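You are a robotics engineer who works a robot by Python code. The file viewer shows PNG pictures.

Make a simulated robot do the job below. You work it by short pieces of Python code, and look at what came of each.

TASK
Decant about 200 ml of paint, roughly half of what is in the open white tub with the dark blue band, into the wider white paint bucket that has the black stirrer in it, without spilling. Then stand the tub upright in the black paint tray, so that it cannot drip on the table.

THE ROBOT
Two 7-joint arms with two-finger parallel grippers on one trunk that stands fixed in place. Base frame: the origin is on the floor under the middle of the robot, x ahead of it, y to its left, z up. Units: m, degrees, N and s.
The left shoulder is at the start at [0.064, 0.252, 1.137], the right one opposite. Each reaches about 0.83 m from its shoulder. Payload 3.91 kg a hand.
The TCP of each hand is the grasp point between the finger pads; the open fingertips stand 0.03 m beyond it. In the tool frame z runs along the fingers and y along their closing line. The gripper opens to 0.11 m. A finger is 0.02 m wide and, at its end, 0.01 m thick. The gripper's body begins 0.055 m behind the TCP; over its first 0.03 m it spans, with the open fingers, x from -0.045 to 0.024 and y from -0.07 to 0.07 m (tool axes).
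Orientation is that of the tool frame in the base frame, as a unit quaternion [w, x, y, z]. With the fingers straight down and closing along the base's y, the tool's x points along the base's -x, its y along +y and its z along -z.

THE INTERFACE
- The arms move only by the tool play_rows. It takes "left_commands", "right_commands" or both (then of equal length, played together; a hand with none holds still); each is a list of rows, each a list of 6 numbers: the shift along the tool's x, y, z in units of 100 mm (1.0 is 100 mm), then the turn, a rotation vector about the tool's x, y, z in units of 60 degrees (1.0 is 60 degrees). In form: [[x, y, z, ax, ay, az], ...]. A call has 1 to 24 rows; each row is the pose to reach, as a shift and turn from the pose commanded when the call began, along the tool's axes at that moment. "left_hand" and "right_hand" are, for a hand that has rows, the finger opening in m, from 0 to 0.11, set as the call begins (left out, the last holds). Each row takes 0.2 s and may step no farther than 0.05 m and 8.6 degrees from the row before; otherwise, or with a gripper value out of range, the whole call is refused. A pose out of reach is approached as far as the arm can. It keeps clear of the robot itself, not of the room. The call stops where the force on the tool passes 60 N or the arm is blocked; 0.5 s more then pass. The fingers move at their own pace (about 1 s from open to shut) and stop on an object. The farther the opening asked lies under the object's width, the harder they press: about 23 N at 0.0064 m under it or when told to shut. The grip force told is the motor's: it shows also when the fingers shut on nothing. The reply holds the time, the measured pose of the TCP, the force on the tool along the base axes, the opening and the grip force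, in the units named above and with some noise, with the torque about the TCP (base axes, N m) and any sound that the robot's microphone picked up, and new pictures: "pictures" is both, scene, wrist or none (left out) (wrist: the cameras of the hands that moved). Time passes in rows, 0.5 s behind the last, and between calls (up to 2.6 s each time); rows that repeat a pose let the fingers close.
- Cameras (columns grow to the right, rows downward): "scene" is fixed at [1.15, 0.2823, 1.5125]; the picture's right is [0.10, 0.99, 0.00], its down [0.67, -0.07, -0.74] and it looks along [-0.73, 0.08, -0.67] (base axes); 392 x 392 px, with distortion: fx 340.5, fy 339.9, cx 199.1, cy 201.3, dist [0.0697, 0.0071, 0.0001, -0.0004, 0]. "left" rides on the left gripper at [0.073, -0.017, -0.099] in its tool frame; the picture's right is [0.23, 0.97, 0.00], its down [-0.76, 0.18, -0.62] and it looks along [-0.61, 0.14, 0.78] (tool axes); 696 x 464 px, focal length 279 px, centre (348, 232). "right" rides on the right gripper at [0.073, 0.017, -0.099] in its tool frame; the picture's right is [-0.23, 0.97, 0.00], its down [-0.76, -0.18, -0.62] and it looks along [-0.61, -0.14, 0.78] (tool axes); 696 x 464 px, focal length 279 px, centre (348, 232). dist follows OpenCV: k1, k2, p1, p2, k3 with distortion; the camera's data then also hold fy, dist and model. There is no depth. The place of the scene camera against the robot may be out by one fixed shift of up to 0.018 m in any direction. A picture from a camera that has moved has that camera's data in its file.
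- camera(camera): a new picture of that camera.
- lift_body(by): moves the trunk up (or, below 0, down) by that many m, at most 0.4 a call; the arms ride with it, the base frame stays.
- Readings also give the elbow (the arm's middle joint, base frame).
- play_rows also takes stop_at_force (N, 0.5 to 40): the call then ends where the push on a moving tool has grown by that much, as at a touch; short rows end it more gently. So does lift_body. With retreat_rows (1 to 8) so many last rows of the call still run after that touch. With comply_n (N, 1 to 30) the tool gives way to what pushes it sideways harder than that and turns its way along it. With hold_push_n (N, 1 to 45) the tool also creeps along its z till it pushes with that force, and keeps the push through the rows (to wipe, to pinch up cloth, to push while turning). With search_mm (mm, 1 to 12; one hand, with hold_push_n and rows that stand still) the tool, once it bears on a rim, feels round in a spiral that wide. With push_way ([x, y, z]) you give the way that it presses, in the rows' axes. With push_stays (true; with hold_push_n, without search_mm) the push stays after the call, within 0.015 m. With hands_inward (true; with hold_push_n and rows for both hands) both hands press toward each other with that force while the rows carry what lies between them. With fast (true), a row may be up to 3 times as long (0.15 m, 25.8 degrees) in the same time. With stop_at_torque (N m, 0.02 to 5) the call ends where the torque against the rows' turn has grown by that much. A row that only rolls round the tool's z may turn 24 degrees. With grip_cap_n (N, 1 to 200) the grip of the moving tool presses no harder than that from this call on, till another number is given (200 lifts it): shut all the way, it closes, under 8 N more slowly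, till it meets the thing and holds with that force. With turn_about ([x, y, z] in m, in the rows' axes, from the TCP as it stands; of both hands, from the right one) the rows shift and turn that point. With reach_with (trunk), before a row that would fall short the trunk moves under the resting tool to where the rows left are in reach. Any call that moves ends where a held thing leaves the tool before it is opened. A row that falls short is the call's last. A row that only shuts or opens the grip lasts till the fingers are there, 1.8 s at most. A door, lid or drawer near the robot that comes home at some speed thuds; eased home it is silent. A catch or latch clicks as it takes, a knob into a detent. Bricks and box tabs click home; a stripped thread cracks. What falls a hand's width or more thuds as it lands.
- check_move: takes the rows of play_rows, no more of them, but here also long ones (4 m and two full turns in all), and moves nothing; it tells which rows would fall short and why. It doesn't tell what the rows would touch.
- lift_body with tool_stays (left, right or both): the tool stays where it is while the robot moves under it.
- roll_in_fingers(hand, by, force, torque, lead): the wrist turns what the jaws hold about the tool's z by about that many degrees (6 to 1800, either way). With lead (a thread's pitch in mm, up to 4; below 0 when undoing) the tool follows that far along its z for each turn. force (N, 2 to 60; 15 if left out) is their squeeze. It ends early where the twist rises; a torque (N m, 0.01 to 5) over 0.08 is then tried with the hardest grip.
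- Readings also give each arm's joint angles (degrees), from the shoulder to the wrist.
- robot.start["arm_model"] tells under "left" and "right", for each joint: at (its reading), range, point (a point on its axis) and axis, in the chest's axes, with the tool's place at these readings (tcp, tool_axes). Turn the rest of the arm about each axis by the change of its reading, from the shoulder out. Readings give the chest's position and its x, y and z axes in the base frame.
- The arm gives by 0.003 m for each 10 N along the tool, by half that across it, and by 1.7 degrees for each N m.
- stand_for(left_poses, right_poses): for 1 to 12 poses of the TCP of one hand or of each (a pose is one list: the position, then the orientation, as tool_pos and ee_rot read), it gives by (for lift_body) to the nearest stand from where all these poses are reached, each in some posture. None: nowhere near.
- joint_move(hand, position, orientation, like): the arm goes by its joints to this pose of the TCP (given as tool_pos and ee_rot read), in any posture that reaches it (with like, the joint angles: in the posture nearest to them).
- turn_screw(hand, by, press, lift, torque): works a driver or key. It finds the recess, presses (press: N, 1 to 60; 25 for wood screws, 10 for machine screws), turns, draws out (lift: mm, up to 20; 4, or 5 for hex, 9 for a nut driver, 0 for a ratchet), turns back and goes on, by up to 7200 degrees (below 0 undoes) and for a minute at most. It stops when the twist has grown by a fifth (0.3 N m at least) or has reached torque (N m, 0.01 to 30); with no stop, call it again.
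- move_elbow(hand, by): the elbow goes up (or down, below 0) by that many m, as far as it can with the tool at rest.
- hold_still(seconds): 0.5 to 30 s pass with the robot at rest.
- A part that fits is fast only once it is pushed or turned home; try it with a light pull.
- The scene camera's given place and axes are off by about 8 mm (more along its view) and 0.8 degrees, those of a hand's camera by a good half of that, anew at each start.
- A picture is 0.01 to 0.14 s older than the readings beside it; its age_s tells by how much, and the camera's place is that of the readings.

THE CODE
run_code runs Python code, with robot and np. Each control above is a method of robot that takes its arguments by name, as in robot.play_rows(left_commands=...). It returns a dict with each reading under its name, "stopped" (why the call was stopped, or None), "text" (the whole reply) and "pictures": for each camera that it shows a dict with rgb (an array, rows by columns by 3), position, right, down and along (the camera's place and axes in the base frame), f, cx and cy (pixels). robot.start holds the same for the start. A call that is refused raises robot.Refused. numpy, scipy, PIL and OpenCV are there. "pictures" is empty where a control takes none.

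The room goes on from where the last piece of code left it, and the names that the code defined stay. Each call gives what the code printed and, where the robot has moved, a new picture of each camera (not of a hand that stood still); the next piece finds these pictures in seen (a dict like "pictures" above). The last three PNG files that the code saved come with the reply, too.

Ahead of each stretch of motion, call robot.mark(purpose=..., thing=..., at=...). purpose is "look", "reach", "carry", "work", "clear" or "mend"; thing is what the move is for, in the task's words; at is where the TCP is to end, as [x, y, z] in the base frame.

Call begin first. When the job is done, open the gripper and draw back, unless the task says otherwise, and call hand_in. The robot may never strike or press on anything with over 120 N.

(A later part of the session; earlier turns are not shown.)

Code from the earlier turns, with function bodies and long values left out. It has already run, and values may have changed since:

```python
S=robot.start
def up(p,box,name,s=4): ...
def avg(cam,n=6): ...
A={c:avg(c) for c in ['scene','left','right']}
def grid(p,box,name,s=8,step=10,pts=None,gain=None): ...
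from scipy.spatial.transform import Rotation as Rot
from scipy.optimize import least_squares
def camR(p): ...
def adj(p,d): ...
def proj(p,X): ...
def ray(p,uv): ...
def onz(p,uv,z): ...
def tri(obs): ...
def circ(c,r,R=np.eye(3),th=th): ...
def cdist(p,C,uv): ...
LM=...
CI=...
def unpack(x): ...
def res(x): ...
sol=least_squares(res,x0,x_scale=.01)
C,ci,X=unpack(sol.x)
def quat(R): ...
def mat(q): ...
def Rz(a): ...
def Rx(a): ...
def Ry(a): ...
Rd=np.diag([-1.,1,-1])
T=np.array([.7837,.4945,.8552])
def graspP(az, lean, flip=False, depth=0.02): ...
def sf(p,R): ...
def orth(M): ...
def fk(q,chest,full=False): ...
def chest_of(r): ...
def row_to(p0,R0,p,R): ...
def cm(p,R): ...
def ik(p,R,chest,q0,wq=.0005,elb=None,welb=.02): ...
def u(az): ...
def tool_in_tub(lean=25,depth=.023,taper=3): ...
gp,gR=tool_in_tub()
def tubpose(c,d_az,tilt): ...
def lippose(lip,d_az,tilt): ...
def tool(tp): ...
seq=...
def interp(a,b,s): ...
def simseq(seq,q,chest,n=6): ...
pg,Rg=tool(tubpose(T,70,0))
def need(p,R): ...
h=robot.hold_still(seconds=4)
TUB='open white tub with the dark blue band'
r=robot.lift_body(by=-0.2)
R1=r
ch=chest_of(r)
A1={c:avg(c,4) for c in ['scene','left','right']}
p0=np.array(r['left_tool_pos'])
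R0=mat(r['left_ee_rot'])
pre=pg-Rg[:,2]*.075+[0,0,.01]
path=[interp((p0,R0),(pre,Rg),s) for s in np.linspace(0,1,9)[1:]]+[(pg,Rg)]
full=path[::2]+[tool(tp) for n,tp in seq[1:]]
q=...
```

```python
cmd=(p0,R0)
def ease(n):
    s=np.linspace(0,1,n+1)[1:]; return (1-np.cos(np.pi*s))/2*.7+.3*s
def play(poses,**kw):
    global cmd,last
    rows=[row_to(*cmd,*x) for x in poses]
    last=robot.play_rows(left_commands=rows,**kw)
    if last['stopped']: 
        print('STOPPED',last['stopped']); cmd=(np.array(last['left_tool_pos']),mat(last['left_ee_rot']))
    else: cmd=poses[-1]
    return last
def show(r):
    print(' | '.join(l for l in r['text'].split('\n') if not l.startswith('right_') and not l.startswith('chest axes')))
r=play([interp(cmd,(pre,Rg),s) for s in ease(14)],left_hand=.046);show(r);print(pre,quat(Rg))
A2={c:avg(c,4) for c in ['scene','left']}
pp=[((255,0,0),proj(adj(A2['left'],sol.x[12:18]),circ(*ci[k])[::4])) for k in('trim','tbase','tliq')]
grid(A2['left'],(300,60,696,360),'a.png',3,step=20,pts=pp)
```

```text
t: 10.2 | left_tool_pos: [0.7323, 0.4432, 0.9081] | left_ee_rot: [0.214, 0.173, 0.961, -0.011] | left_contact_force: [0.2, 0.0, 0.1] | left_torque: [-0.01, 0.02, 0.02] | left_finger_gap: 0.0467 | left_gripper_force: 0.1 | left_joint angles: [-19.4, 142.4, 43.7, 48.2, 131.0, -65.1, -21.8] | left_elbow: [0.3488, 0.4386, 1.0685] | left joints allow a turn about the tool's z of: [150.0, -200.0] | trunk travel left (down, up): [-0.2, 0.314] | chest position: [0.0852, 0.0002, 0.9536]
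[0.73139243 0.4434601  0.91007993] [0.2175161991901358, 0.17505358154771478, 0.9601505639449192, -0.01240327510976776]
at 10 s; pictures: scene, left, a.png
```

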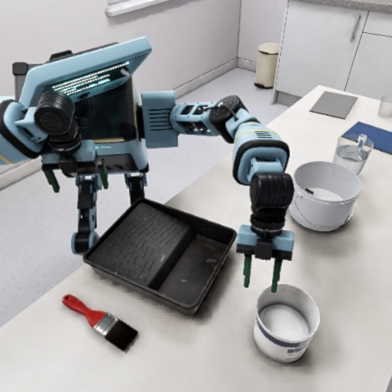

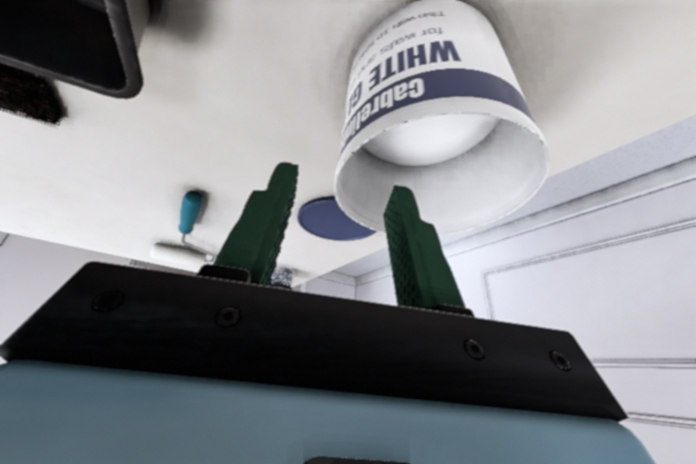

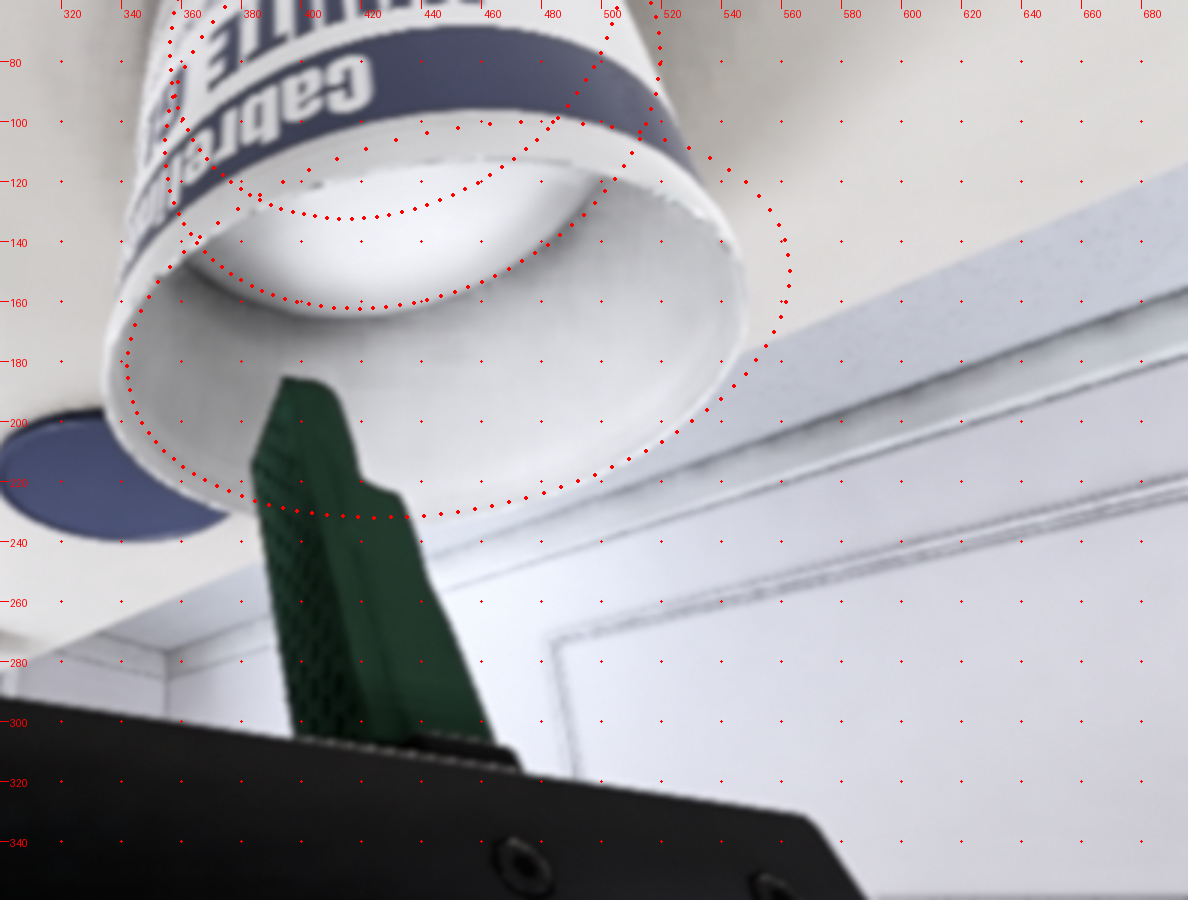

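```python
R2=r
grid(A2['left'],(325,90,455,245),'a.png',8,step=10,gain=(100,255))
grid(A2['left'],(440,60,560,245),'b.png',7,step=10,gain=(100,255))
grid(A2['left'],(325,0,545,125),'c.png',6,step=10,gain=(60,255))
```

```text
at 10 s; pictures: a.png, b.png, c.png
```

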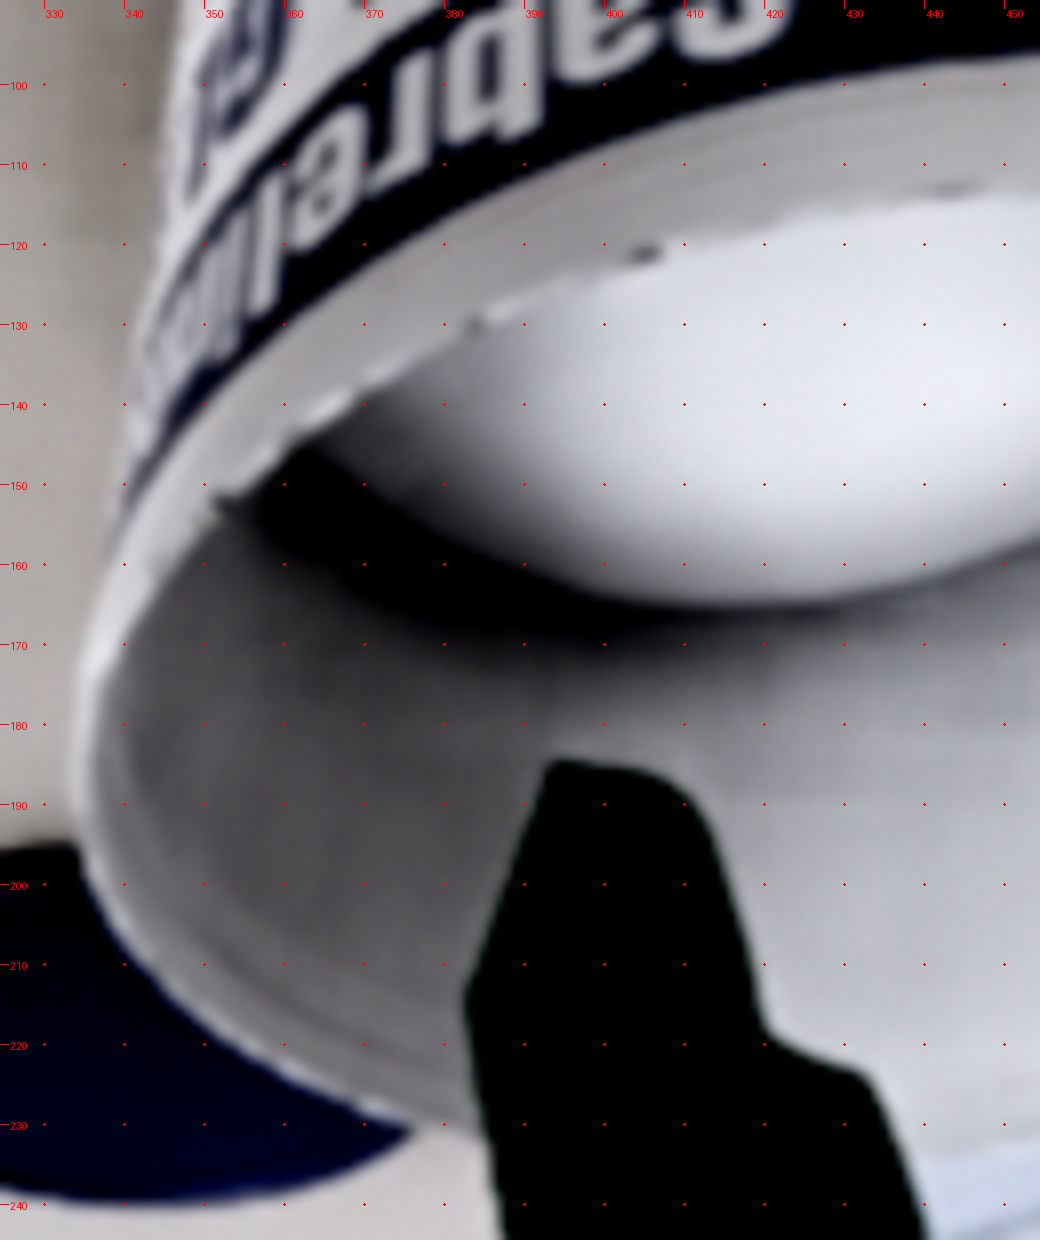

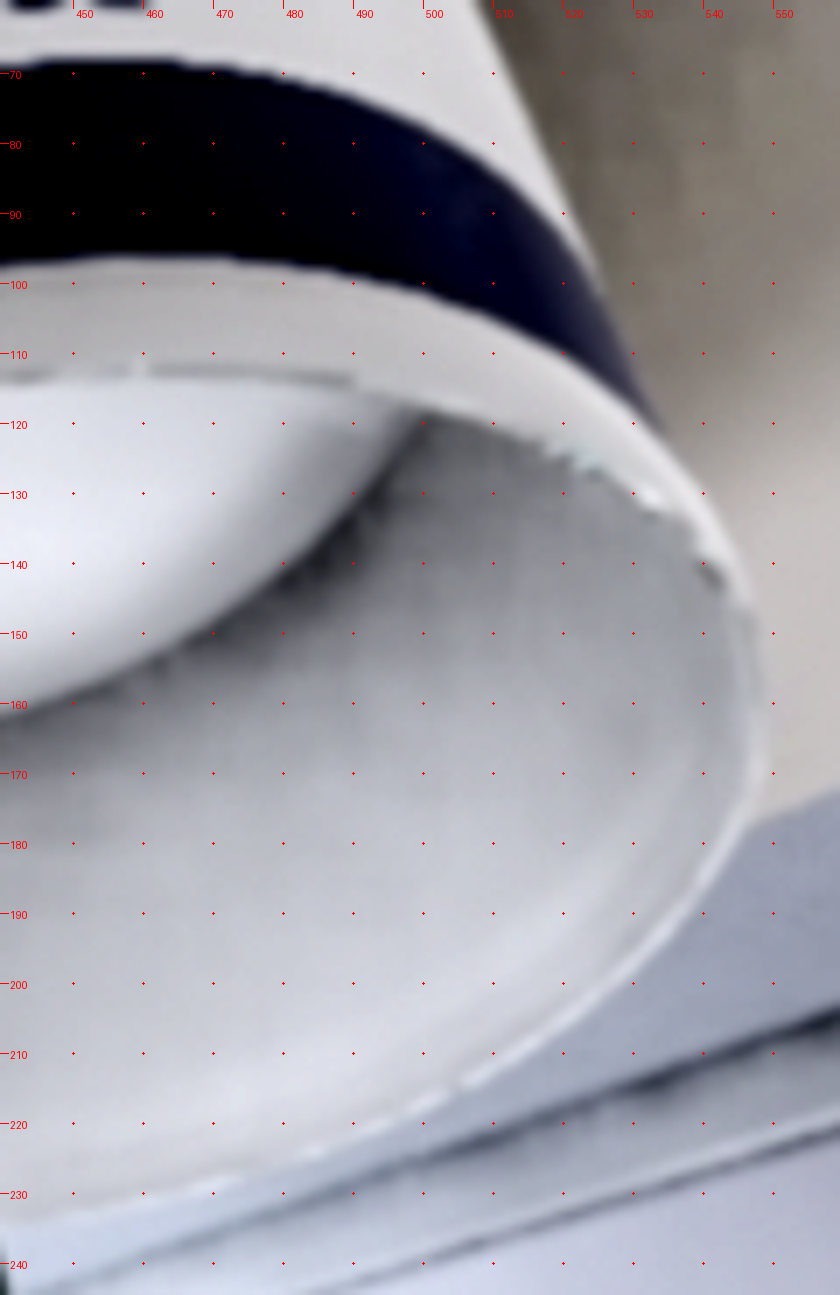

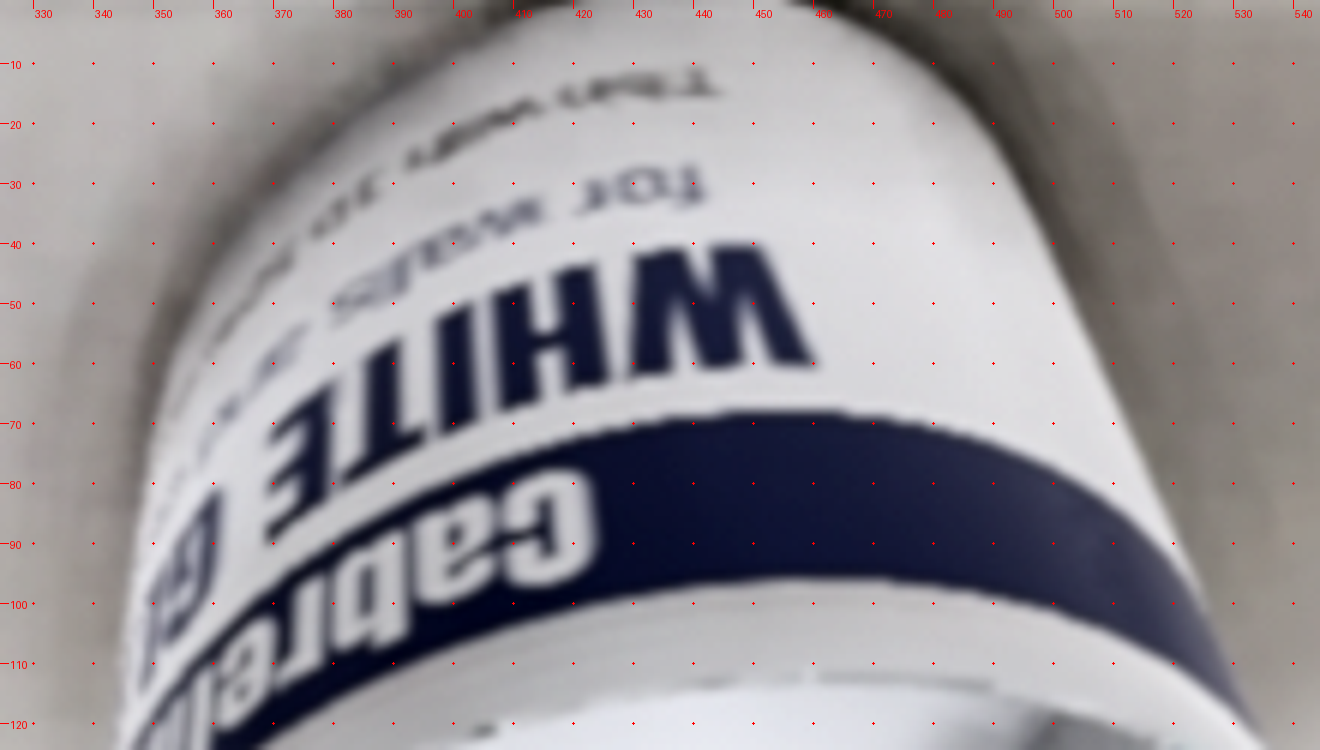

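```python
def tipsP(r,gap):
    p=np.array(r['left_tool_pos']);R=mat(r['left_ee_rot'])
    return np.array([p+R@[x,y*gap/2,.03] for y in(-1,1) for x in(.01,-.01)])
def gm(p,g=.5):
    return (255*(p['rgb']/255.)**g).astype(np.uint8)
grid(gm(A2['left']),(255,150,435,240),'a.png',7,step=10,pts=[((255,255,0),proj(A2['left'],tipsP(R2,.046)))])
grid(gm(A1['left']),(190,135,490,245),'b.png',4,step=10,pts=[((255,255,0),proj(A1['left'],tipsP(R1,.11)))])
grid(gm(A2['scene'],.7),(230,240,330,370),'c.png',8,step=10,pts=[((255,255,0),proj(adj(A2['scene'],sol.x[:6]),tipsP(R2,.046)))])
print(proj(A2['left'],tipsP(R2,.046)).round(1),proj(A1['left'],tipsP(R1,.11)).round(1))
```

```text
[[306.  163.3]
 [300.9 197.7]
 [395.9 182.5]
 [384.  214. ]] [[238.4 153.2]
 [238.8 189.1]
 [450.8 198. ]
 [435.2 227. ]]
at 10 s; pictures: a.png, b.png, c.png
```

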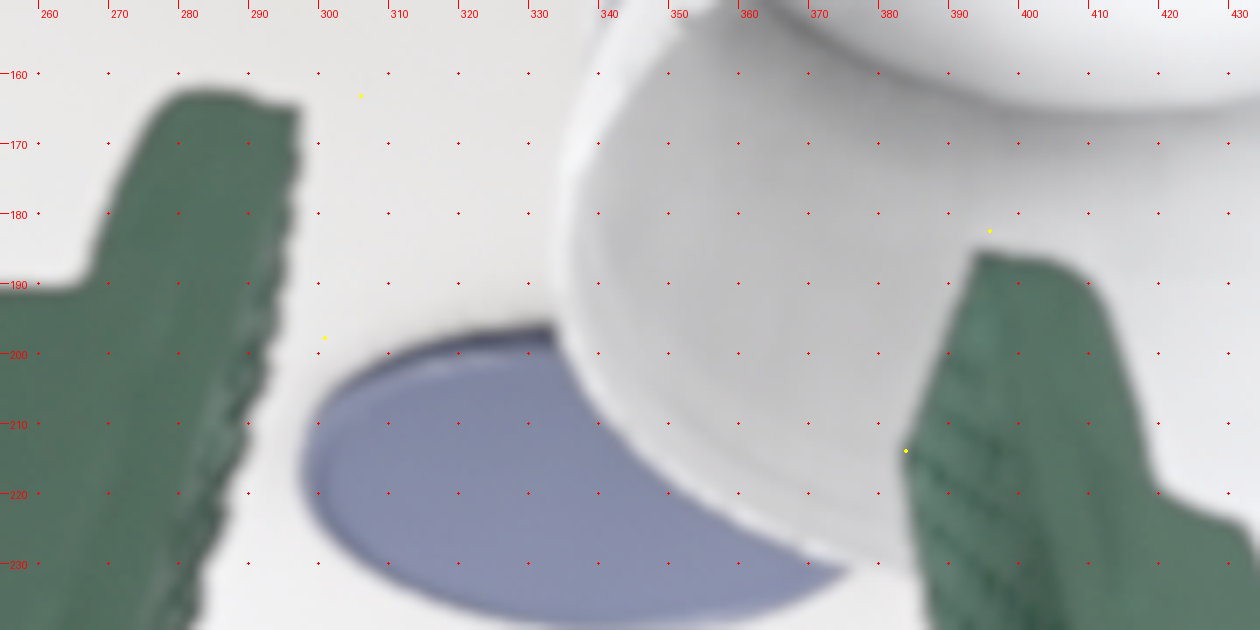

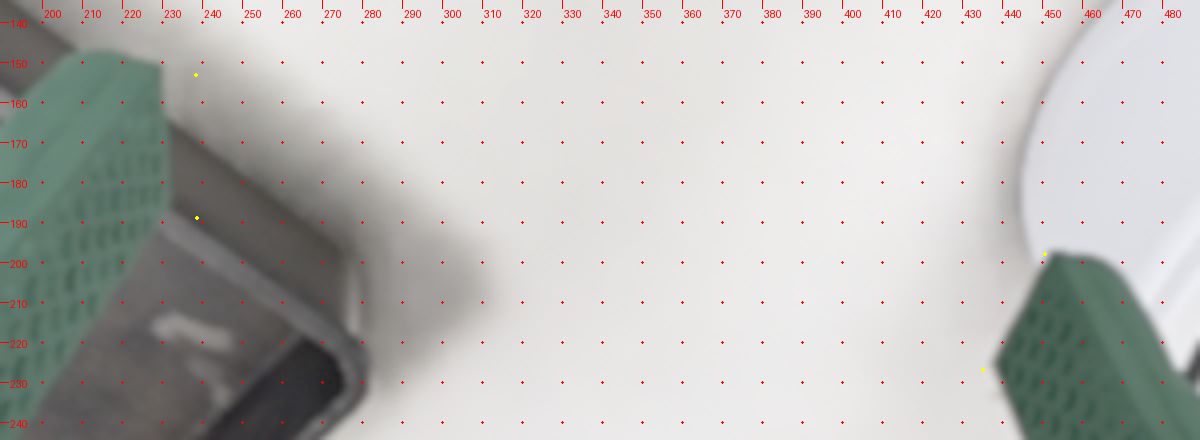

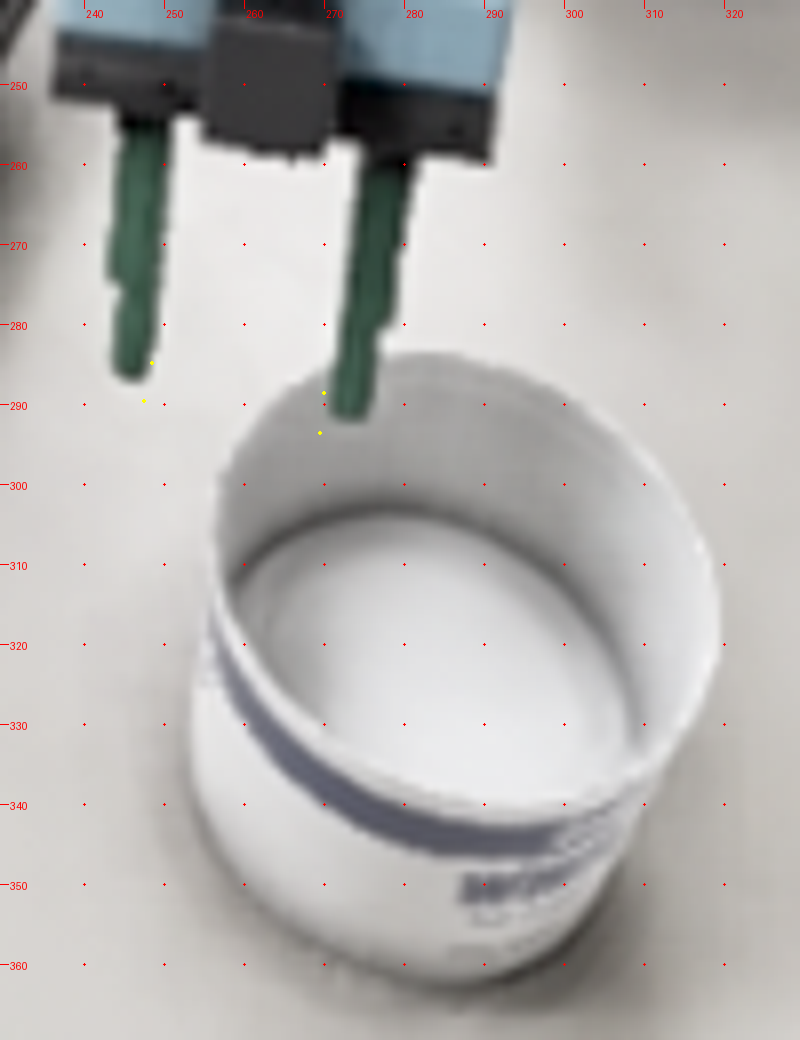

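```python
V={'scene':(A['scene'],0),'right':(A['right'],1),'left':(A['left'],2),'right1':(A1['right'],1),'left1':(A1['left'],2),'left2':(A2['left'],2)}
LM['hole']['right1']=(344,251.5)
LM['s2']['right1']=(556,196.5); LM['s3']['right1']=(640,140); LM['s3']['left1']=(237.5,217.5)
LM['s4']['right1']=(531.5,170); LM['s5']['right1']=(504,38.5)
CI['trim']['left2']=[(334.7,185),(336,198),(341,208),(350,217.5),(360,224),(374,229.5),(445,233.3),(470,229),(490,222.5),(510,212.5),(525,202),(538,188.5),(546,174),(547.5,160),(545,146),(537,134),(522,124),(505,118),(488,114),(465,112.3),(443,113),(422,116),(404,121),(384,129.5),(366,140.5),(352,152),(342,164),(336.5,175)]
CI['tbase']['left2']=[(353,56),(360,43),(370,31),(382,19.5),(395,10),(408,2.5),(464,1.5),(474,7),(483,14),(490,23)]
CI['tliq']['left2']=[(365,146),(378,156),(392,162),(405,164.6),(418,165),(432,163.7),(446,160),(460,155),(473,147),(485,137),(493,128),(499,119.5)]
CI['bandtop']=dict(left2=[(345,144),(355,133.5),(370,122),(385,113.5),(400,107),(420,101),(440,97.3),(460,96),(480,97),(500,101.3),(515,107.5),(528,116)],
   scene=[(259,321),(266,330.5),(275,337.5),(285,341.5),(295,342.3)],right=[(576.5,226),(580,216),(590,205),(602,197),(615,192),(628,189.3)])
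CI['bandbot']=dict(left2=[(348,117),(358,106),(370,95.5),(385,85),(400,78),(420,71.7),(440,68.8),(460,68),(480,70.3),(500,77.7),(513,86.5),(521,95)],
   scene=[(258,326),(265,335.5),(274,342.7),(284,346.3),(294,346.8)],right=[(570.5,219),(574,210),(583,200),(595,191),(608,185),(622,182.3)])
CI['brim']['left1']=[(688,180),(685,165),(675,151),(660,141.5),(640,137),(620,136.3),(600,139),(580,144),(560,152),(540,162),(520,175),(500,192),(484,210),(545,290),(570,286),(600,276),(630,260),(660,235),(678,212),(686,195)]
CI['bbase']['left1']=[(445,180),(448,162),(458,144),(475,126),(495,112),(515,104.5),(535,102),(555,104.5)]
CI['bliq']['left1']=[(596,146),(595,162),(588,178),(576,195),(560,209.5),(540,222),(520,230),(502,233.5)]
FT=[('left2',R2,.046,[(297.5,164.5),None,(393.5,185),(383,214)]),('left1',R1,.11,[(230,151),(232,186),(452,197),(437.5,225)])]
STIP=[(S,'left',.11,[(229,82),(278,79)]),(S,'right',.11,[(27,105),(86,103.5)]),(R2,'left',.046,[(245.8,286),(273,291)])]
names=['tx','ty','zt','tzr','trr','trb','tzl','bx','by','bzr','brr','brb','bzl','zb1','zb2','fz','fw','fg']
def unpack(x):
    vs=list(V);n=len(vs)
    C={v:adj(V[v][0],x[6*V[v][1]:6*V[v][1]+6]+x[18+6*i:24+6*i]) for i,v in enumerate(vs)}
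    g=x[18+6*n:];G=dict(zip(names,g));globals().update({'g_'+k:v for k,v in G.items()})
    rt=lambda z:g_trb+(g_trr-g_trb)*(z-g_zt)/(g_tzr-g_zt)
    ci={'trim':((g_tx,g_ty,g_tzr),g_trr),'tbase':((g_tx,g_ty,g_zt+.002),g_trb),'tliq':((g_tx,g_ty,g_tzl),rt(g_tzl)-.0015),
        'bandtop':((g_tx,g_ty,g_zb1),rt(g_zb1)),'bandbot':((g_tx,g_ty,g_zb2),rt(g_zb2)),
        'brim':((g_bx,g_by,g_bzr),g_brr),'bbase':((g_bx,g_by,g_zt+.002),g_brb),'bliq':((g_bx,g_by,g_bzl),g_brb+(g_brr-g_brb)*(g_bzl-g_zt)/(g_bzr-g_zt)-.002)}
    return C,ci,g[len(names):].reshape(-1,3),G
def res(x,detail=False):
    C,ci,X,G=unpack(x);r=[];n=len(V)
    r+=list(x[:3]/[.009,.009,.013])+list(x[3:6]/.009)
    for i in (6,12): r+=list(x[i:i+3]/.003)+list(x[i+3:i+6]/.005)
    r+=list((x[18:18+6*n].reshape(-1,6)/[.0005,.0005,.0005,.002,.002,.002]).ravel())
    r+=[(G['fz']-.03)/.002,(G['fw']-.01)/.001,G['fg']/.002]
    for (k,o),Xi in zip(LM.items(),X):
        for c,uv in o.items():
            e=(proj(C[c],Xi)[0]-uv);r+=list(e/.8)
            if detail and abs(e).max()>1: print(k,c,e.round(1))
    for rr,h,gap,uvs in STIP:
        for y,uv in zip((-1,1),uvs):
            e=proj(C['scene'],np.array(rr[h+'_tool_pos'])+mat(rr[h+'_ee_rot'])@[-.005,y*(gap/2+G['fg']+.005),G['fz']-.002])[0]-uv;r+=list(e/1.)
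            if detail: print('stip',e.round(1))
    for v,rr,gap,uvs in FT:
        Pp=[np.array(rr['left_tool_pos'])+mat(rr['left_ee_rot'])@[xx*G['fw'],y*(gap/2+G['fg']),G['fz']] for y in(-1,1) for xx in(1,-1)]
        for P,uv in zip(Pp,uvs):
            if uv is not None:
                e=proj(C[v],P)[0]-uv;r+=list(e/1.5)
                if detail: print('ft',e.round(1))
    for k,o in CI.items():
        for c,uv in o.items():
            e=cdist(C[c],circ(*ci[k]),uv);r+=list(e/1.2)
            if detail: print(k,c,e.mean().round(2),e.std().round(2))
    return np.array(r)
x0=np.r_[sol.x[:18],np.zeros(6*len(V)),sol.x[18:31],.848,.835,.03,.01,0,sol.x[31:]]
sol2=least_squares(res,x0,x_scale=.01)
res(sol2.x,True);C,ci,X,G=unpack(sol2.x);print(sol2.cost,len(sol2.fun));print(sol2.x[:18].round(4).reshape(3,6))
sd=np.sqrt(np.diag(np.linalg.inv(sol2.jac.T@sol2.jac)))[18+6*len(V):]
for k,s in zip(names,sd): print(k,round(G[k],4),round(s,4))
for k,Xi in zip(LM,X): print(k,Xi.round(4))
```

```text
stip [0.2 0.4]
stip [0.6 0.3]
stip [-0.7  0.3]
stip [ 0.5 -0.3]
stip [-0.  -0.4]
stip [ 0.7 -0.5]
ft [ 0.1 -0.7]
ft [ 0.7 -1. ]
ft [ 0.  -0.1]
ft [0.6 0.9]
ft [-0.1  0.2]
ft [-0.8  0.5]
ft [-1.1  0.2]
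trim scene -0.12 0.23
trim right -0.37 0.44
trim left -0.44 0.53
trim left2 0.08 0.48
tbase scene 0.02 0.36
tbase right 0.28 0.1
tbase left 0.21 0.22
tbase left2 -0.15 0.62
tliq scene 0.23 0.34
tliq right -0.35 0.38
tliq left -0.38 0.54
tliq left2 0.19 1.17
brim scene -0.07 0.43
brim left -0.4 0.57
brim left1 0.28 0.47
bbase scene 0.15 0.27
bbase left 0.24 0.5
bbase left1 -0.35 0.61
bliq scene -0.15 0.29
bliq left -0.14 0.66
bliq left1 0.12 0.43
bandtop left2 -0.12 0.49
bandtop scene 0.33 0.09
bandtop right -0.02 0.53
bandbot left2 -0.11 0.68
bandbot scene 0.41 0.16
bandbot right 0.14 0.3
47.2612465358047 423
[[-0.0098 -0.0008 -0.0042 -0.005   0.005  -0.006 ]
 [-0.0017 -0.0019  0.0004 -0.0003  0.0041  0.0049]
 [ 0.0029  0.0001  0.0007  0.0057  0.0093 -0.0011]]
tx 0.7868 0.001
ty 0.4915 0.0005
zt 0.7415 0.0021
tzr 0.8569 0.0014
trr 0.0646 0.0003
trb 0.0591 0.0006
tzl 0.7831 0.0017
bx 0.3897 0.0011
by 0.727 0.0012
bzr 0.8743 0.0019
brr 0.0959 0.0005
brb 0.0882 0.0008
bzl 0.77 0.0026
zb1 0.8453 0.0015
zb2 0.8222 0.0016
fz 0.0288 0.0015
fw 0.0094 0.0003
fg 0.0014 0.0004
hole [ 0.6358 -0.0174  0.7563]
s2 [0.6117 0.2789 0.7454]
s3 [0.5533 0.3607 0.7449]
s4 [0.55   0.2265 0.7731]
s5 [0.4102 0.1777 0.79  ]
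s6 [0.4528 0.1444 0.7902]
f1 [0.7246 0.0609 0.7576]
f2 [0.6884 0.0875 0.7555]
stir [0.5049 0.6211 0.9372]
at 10 s; pictures: none, as the robot has not moved
```

```python
def meas(n=8):
    rs_=[robot.camera(camera='left') for i in range(n)]
    return np.mean([x['left_tool_pos'] for x in rs_],0),Rot.from_matrix([mat(x['left_ee_rot']) for x in rs_]).mean().as_matrix(),rs_
pm,Rm,rs_=meas();print(pm,quat(Rm),np.std([x['left_tool_pos'] for x in rs_],0),[x['left_contact_force'] for x in rs_],[x['t'] for x in rs_])
cmd=(pm,Rm)
T=np.array([G['tx'],G['ty'],G['tzr']]);B=np.array([G['bx'],G['by'],G['bzr']])
gp,gR=tool_in_tub(25,.026,2.7);gp[0]=-.0615
pg,Rg=tool(tubpose(T,70,0));print(pg)
path=[interp(cmd,(pg,Rg),s) for s in ease(6)]
print(robot.check_move(left_commands=[row_to(*cmd,*x) for x in path])['text'])
robot.mark(purpose='reach',thing=TUB,at=[float(v) for v in pg.round(3)])
r=play(path);show(r)
```

```text
Traceback (most recent call last):
  File "code19", line 5, in <module>
    pm,Rm,rs_=meas();print(pm,quat(Rm),np.std([x['left_tool_pos'] for x in rs_],0),[x['left_contact_force'] for x in rs_],[x['t'] for x in rs_])
              ~~~~^^
  File "code19", line 4, in meas
    return np.mean([x['left_tool_pos'] for x in rs_],0),Rot.from_matrix([mat(x['left_ee_rot']) for x in rs_]).mean().as_matrix(),rs_
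                    ~^^^^^^^^^^^^^^^^^
KeyError: 'left_tool_pos'
at 10 s; pictures: none, as the robot has not moved
```

```python
def pose(r): return np.array(r['left_tool_pos']),mat(r['left_ee_rot'])
print([robot.camera(camera='left')['pictures']['left']['position'] for i in range(3)])
pm,Rm=pose(R2)
cmd=((pm+cmd[0])/2,interp(cmd,(pm,Rm),.5)[1])
T=np.array([G['tx'],G['ty'],G['tzr']]);B=np.array([G['bx'],G['by'],G['bzr']])
gp,gR=tool_in_tub(25,.026,2.7);gp[0]=-.0615
pg,Rg=tool(tubpose(T,70,0));print(pg,quat(Rg))
path=[interp(cmd,(pg,Rg),s) for s in ease(6)]
t=robot.check_move(left_commands=[row_to(*cmd,*x) for x in path])['text'];print(t)
if 'short' not in t:
    robot.mark(purpose='reach',thing=TUB,at=[float(v) for v in pg.round(3)])
    r=play(path);show(r);R3=r
    A3={c:avg(c,3) for c in ['scene','left']}
    grid(A3['scene'],(220,230,340,375),'a.png',7,step=10)
```

```text
[array([0.6269, 0.4608, 0.9658]), array([0.6269, 0.4608, 0.9658]), array([0.6269, 0.4608, 0.9658])]
[0.76578759 0.43369082 0.83093463] [0.2170863800567071, 0.17450676262372644, 0.9603115254091433, -0.014922049417737924]
every row is in reach
t: 11.8 | left_tool_pos: [0.7641, 0.4347, 0.8299] | left_ee_rot: [0.216, 0.174, 0.961, -0.014] | left_contact_force: [0.7, 0.6, -0.3] | left_torque: [0.02, 0.02, -0.04] | left_finger_gap: 0.0467 | left_gripper_force: 0.0 | left_joint angles: [-32.3, 146.0, 49.7, 39.4, 130.3, -60.6, -24.8] | left_elbow: [0.3816, 0.4206, 1.0135] | left joints allow a turn about the tool's z of: [150.0, -190.0] | trunk travel left (down, up): [-0.2, 0.314] | chest position: [0.0851, 0.0001, 0.9535]
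at 12 s; pictures: scene, left, a.png
```

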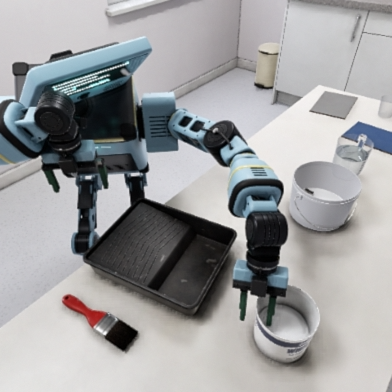

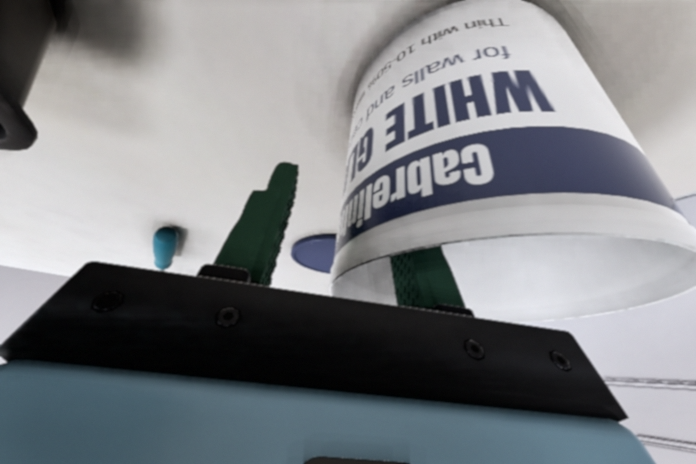

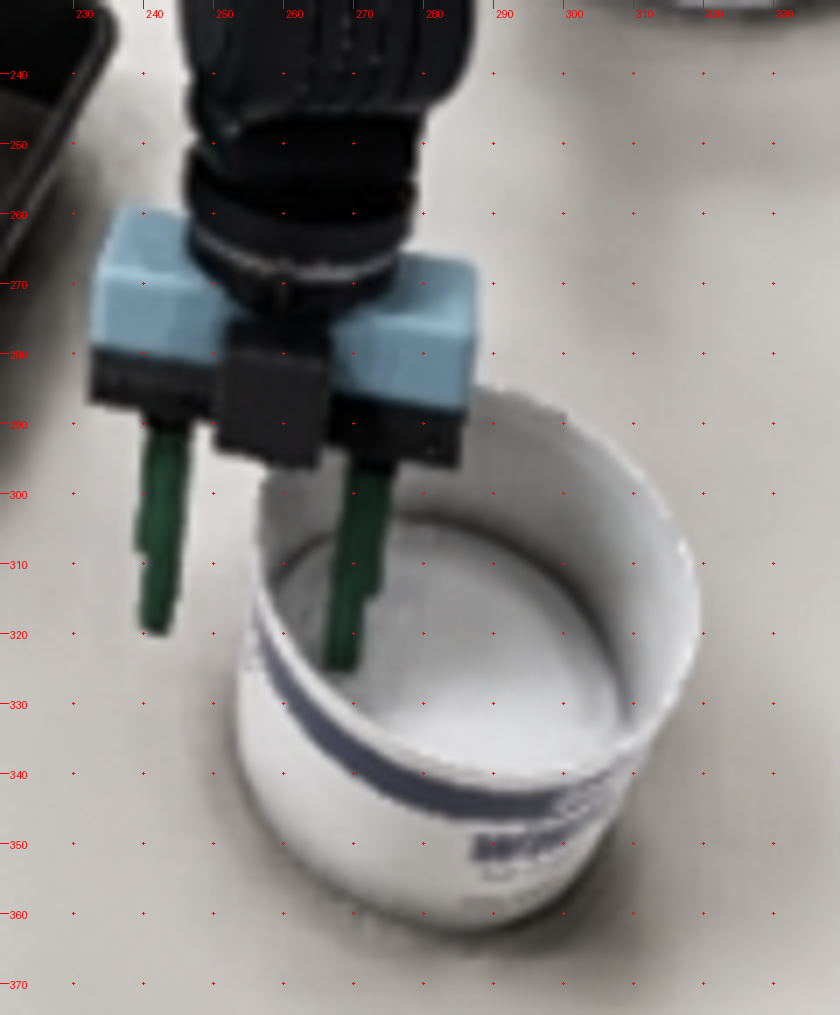

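```python
h=robot.hold_still(seconds=3);show(h);F0=h['left_contact_force']
r=play([cmd]*5,left_hand=0.0);show(r);R4=r
A4={c:avg(c,3) for c in ['scene','left']}
grid(A4['scene'],(220,230,340,375),'a.png',7,step=10)
```

```text
t: 14.8 | left_tool_pos: [0.7639, 0.4349, 0.83] | left_ee_rot: [0.215, 0.175, 0.961, -0.014] | left_contact_force: [0.3, 0.7, 0.5] | left_mean force: [-0.17, -0.07, 0.28] | left_torque: [0.04, 0.03, -0.01] | left_finger_gap: 0.0467 | left_gripper_force: 0.0 | left_joint angles: [-32.2, 145.9, 49.7, 39.5, 130.2, -60.5, -24.8] | left_elbow: [0.3806, 0.4175, 1.0155] | trunk travel left (down, up): [-0.2, 0.314] | chest position: [0.0851, 0.0001, 0.9535]
t: 16.4 | left_tool_pos: [0.764, 0.4349, 0.8303] | left_ee_rot: [0.216, 0.176, 0.96, -0.013] | left_contact_force: [1.0, 1.4, -0.2] | left_mean force: [0.29, 0.06, 0.47] | left_torque: [-0.12, 0.09, -0.07] | left_finger_gap: 0.0077 | left_gripper_force: 23.1 | left_joint angles: [-32.1, 145.9, 49.6, 39.7, 130.1, -60.4, -24.7] | left_elbow: [0.3806, 0.4175, 1.0155] | left joints allow a turn about the tool's z of: [150.0, -190.0] | trunk travel left (down, up): [-0.2, 0.314] | chest position: [0.0851, 0.0001, 0.9535]
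at 16 s; pictures: scene, left, a.png
```

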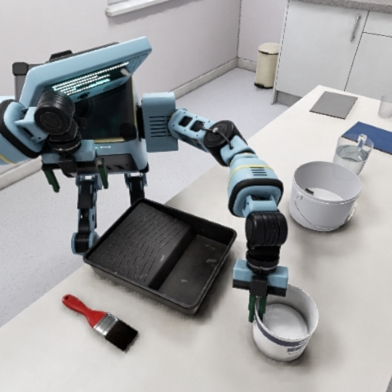

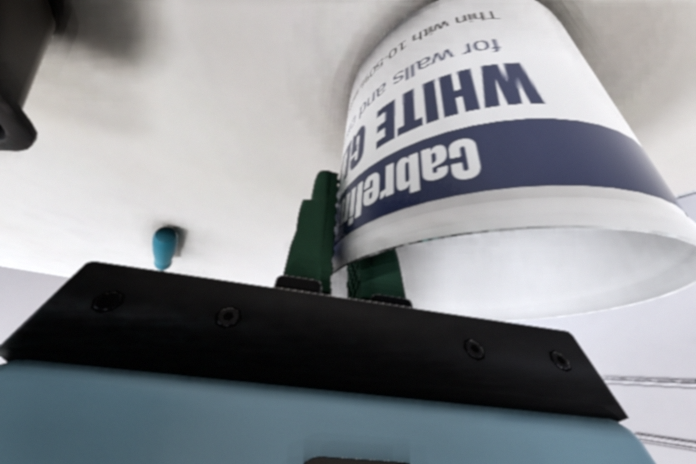

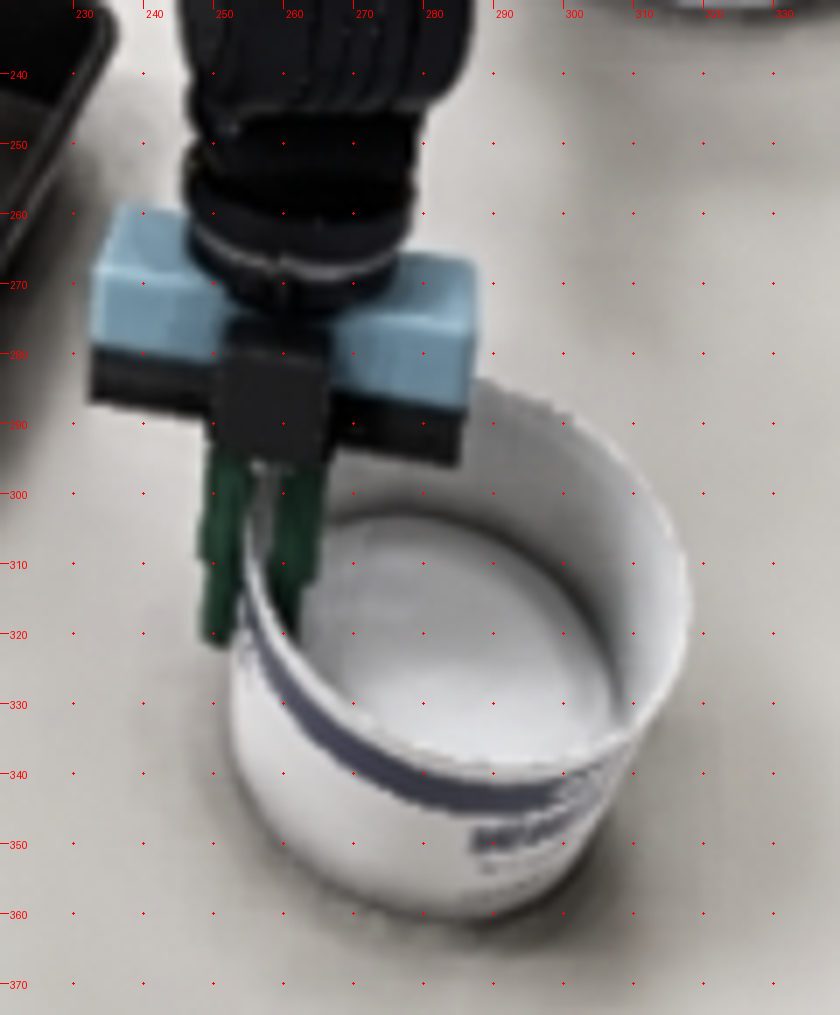

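```python
tgt=(cmd[0]+np.array([-.012,.004,.045]),cmd[1])
robot.mark(purpose='carry',thing=TUB,at=[.53,.74,1.03])
c0=cmd
path=[(c0[0]+np.array([-.012*s*s,.004*s*s,.045*s]),c0[1]) for s in ease(7)]
r=play(path);show(r)
h=robot.hold_still(seconds=3);show(h);R5=h
A5={c:avg(c,3) for c in ['scene','left']}
grid(A5['scene'],(220,220,340,375),'a.png',7,step=10)
```

```text
t: 18.1 | left_tool_pos: [0.7522, 0.4385, 0.8743] | left_ee_rot: [0.218, 0.173, 0.96, -0.018] | left_contact_force: [0.3, -0.2, -5.0] | left_torque: [-0.37, 0.11, 0.0] | left_finger_gap: 0.0077 | left_gripper_force: 22.7 | left_joint angles: [-26.6, 144.1, 49.4, 42.7, 129.2, -64.0, -23.1] | left_elbow: [0.3693, 0.4282, 1.0382] | left joints allow a turn about the tool's z of: [150.0, -190.0] | trunk travel left (down, up): [-0.2, 0.314] | chest position: [0.0854, 0.0004, 0.9535]
t: 21.1 | left_tool_pos: [0.752, 0.4375, 0.8741] | left_ee_rot: [0.218, 0.173, 0.96, -0.018] | left_contact_force: [-0.3, 0.5, -4.8] | left_mean force: [-0.17, 0.07, -5.98] | left_torque: [-0.33, 0.1, 0.04] | left_finger_gap: 0.0077 | left_gripper_force: 23.6 | left_joint angles: [-26.7, 144.2, 49.5, 42.4, 129.3, -64.1, -23.3] | left_elbow: [0.3678, 0.4288, 1.04] | trunk travel left (down, up): [-0.2, 0.314] | chest position: [0.0853, -0.0, 0.9542]
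at 21 s; pictures: scene, left, a.png
```

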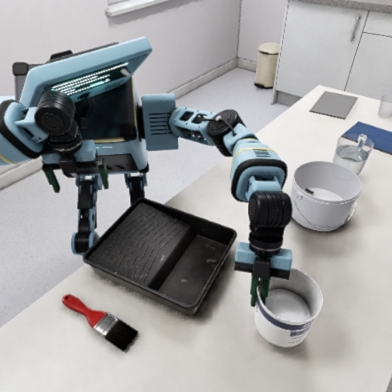

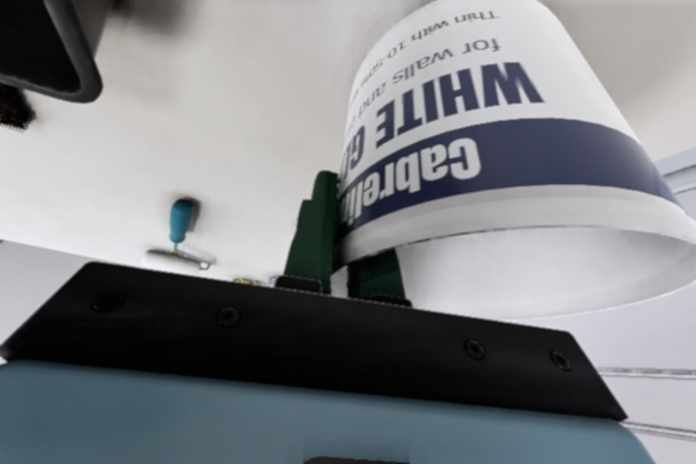

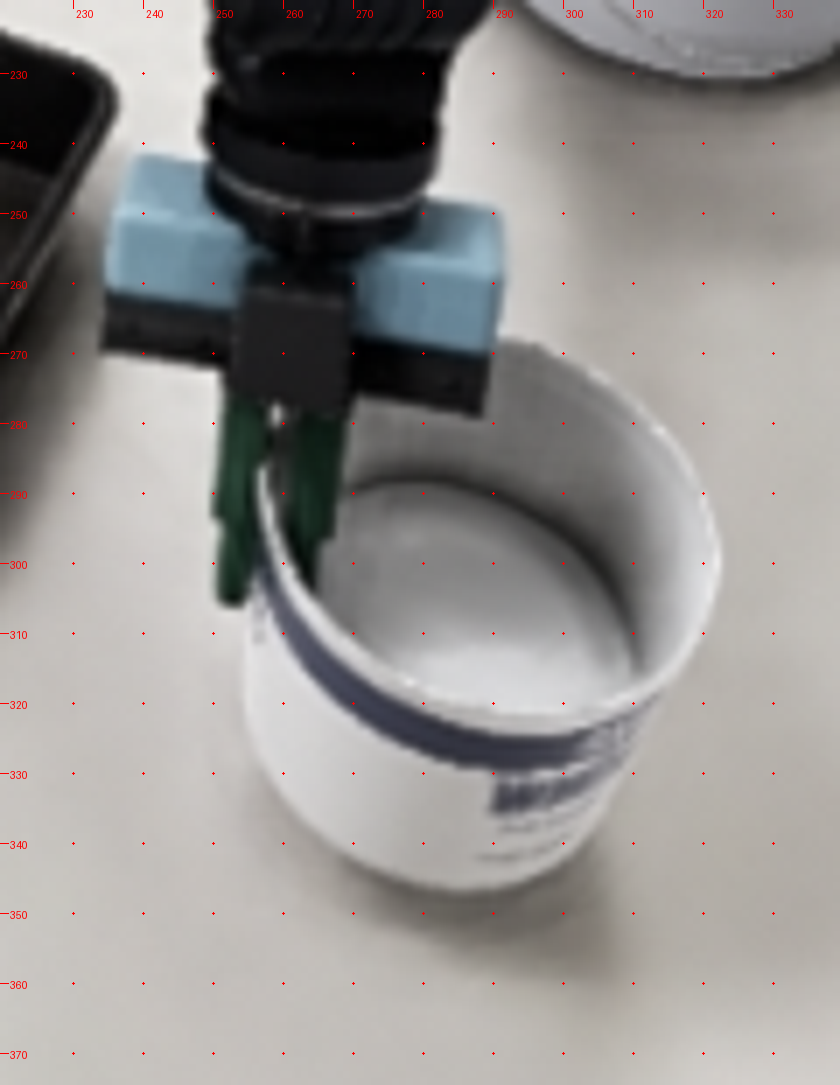

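```python
def cam(p,i): return adj(p,sol2.x[6*i:6*i+6])
grid(A5['left'],(325,150,525,325),'a.png',6,step=10,gain=(60,255))
grid(A5['left'],(500,90,696,325),'b.png',5,step=10,gain=(60,255))
grid(A5['left'],(335,0,625,180),'c.png',4,step=10,gain=(100,255))
```

```text
at 21 s; pictures: a.png, b.png, c.png
```

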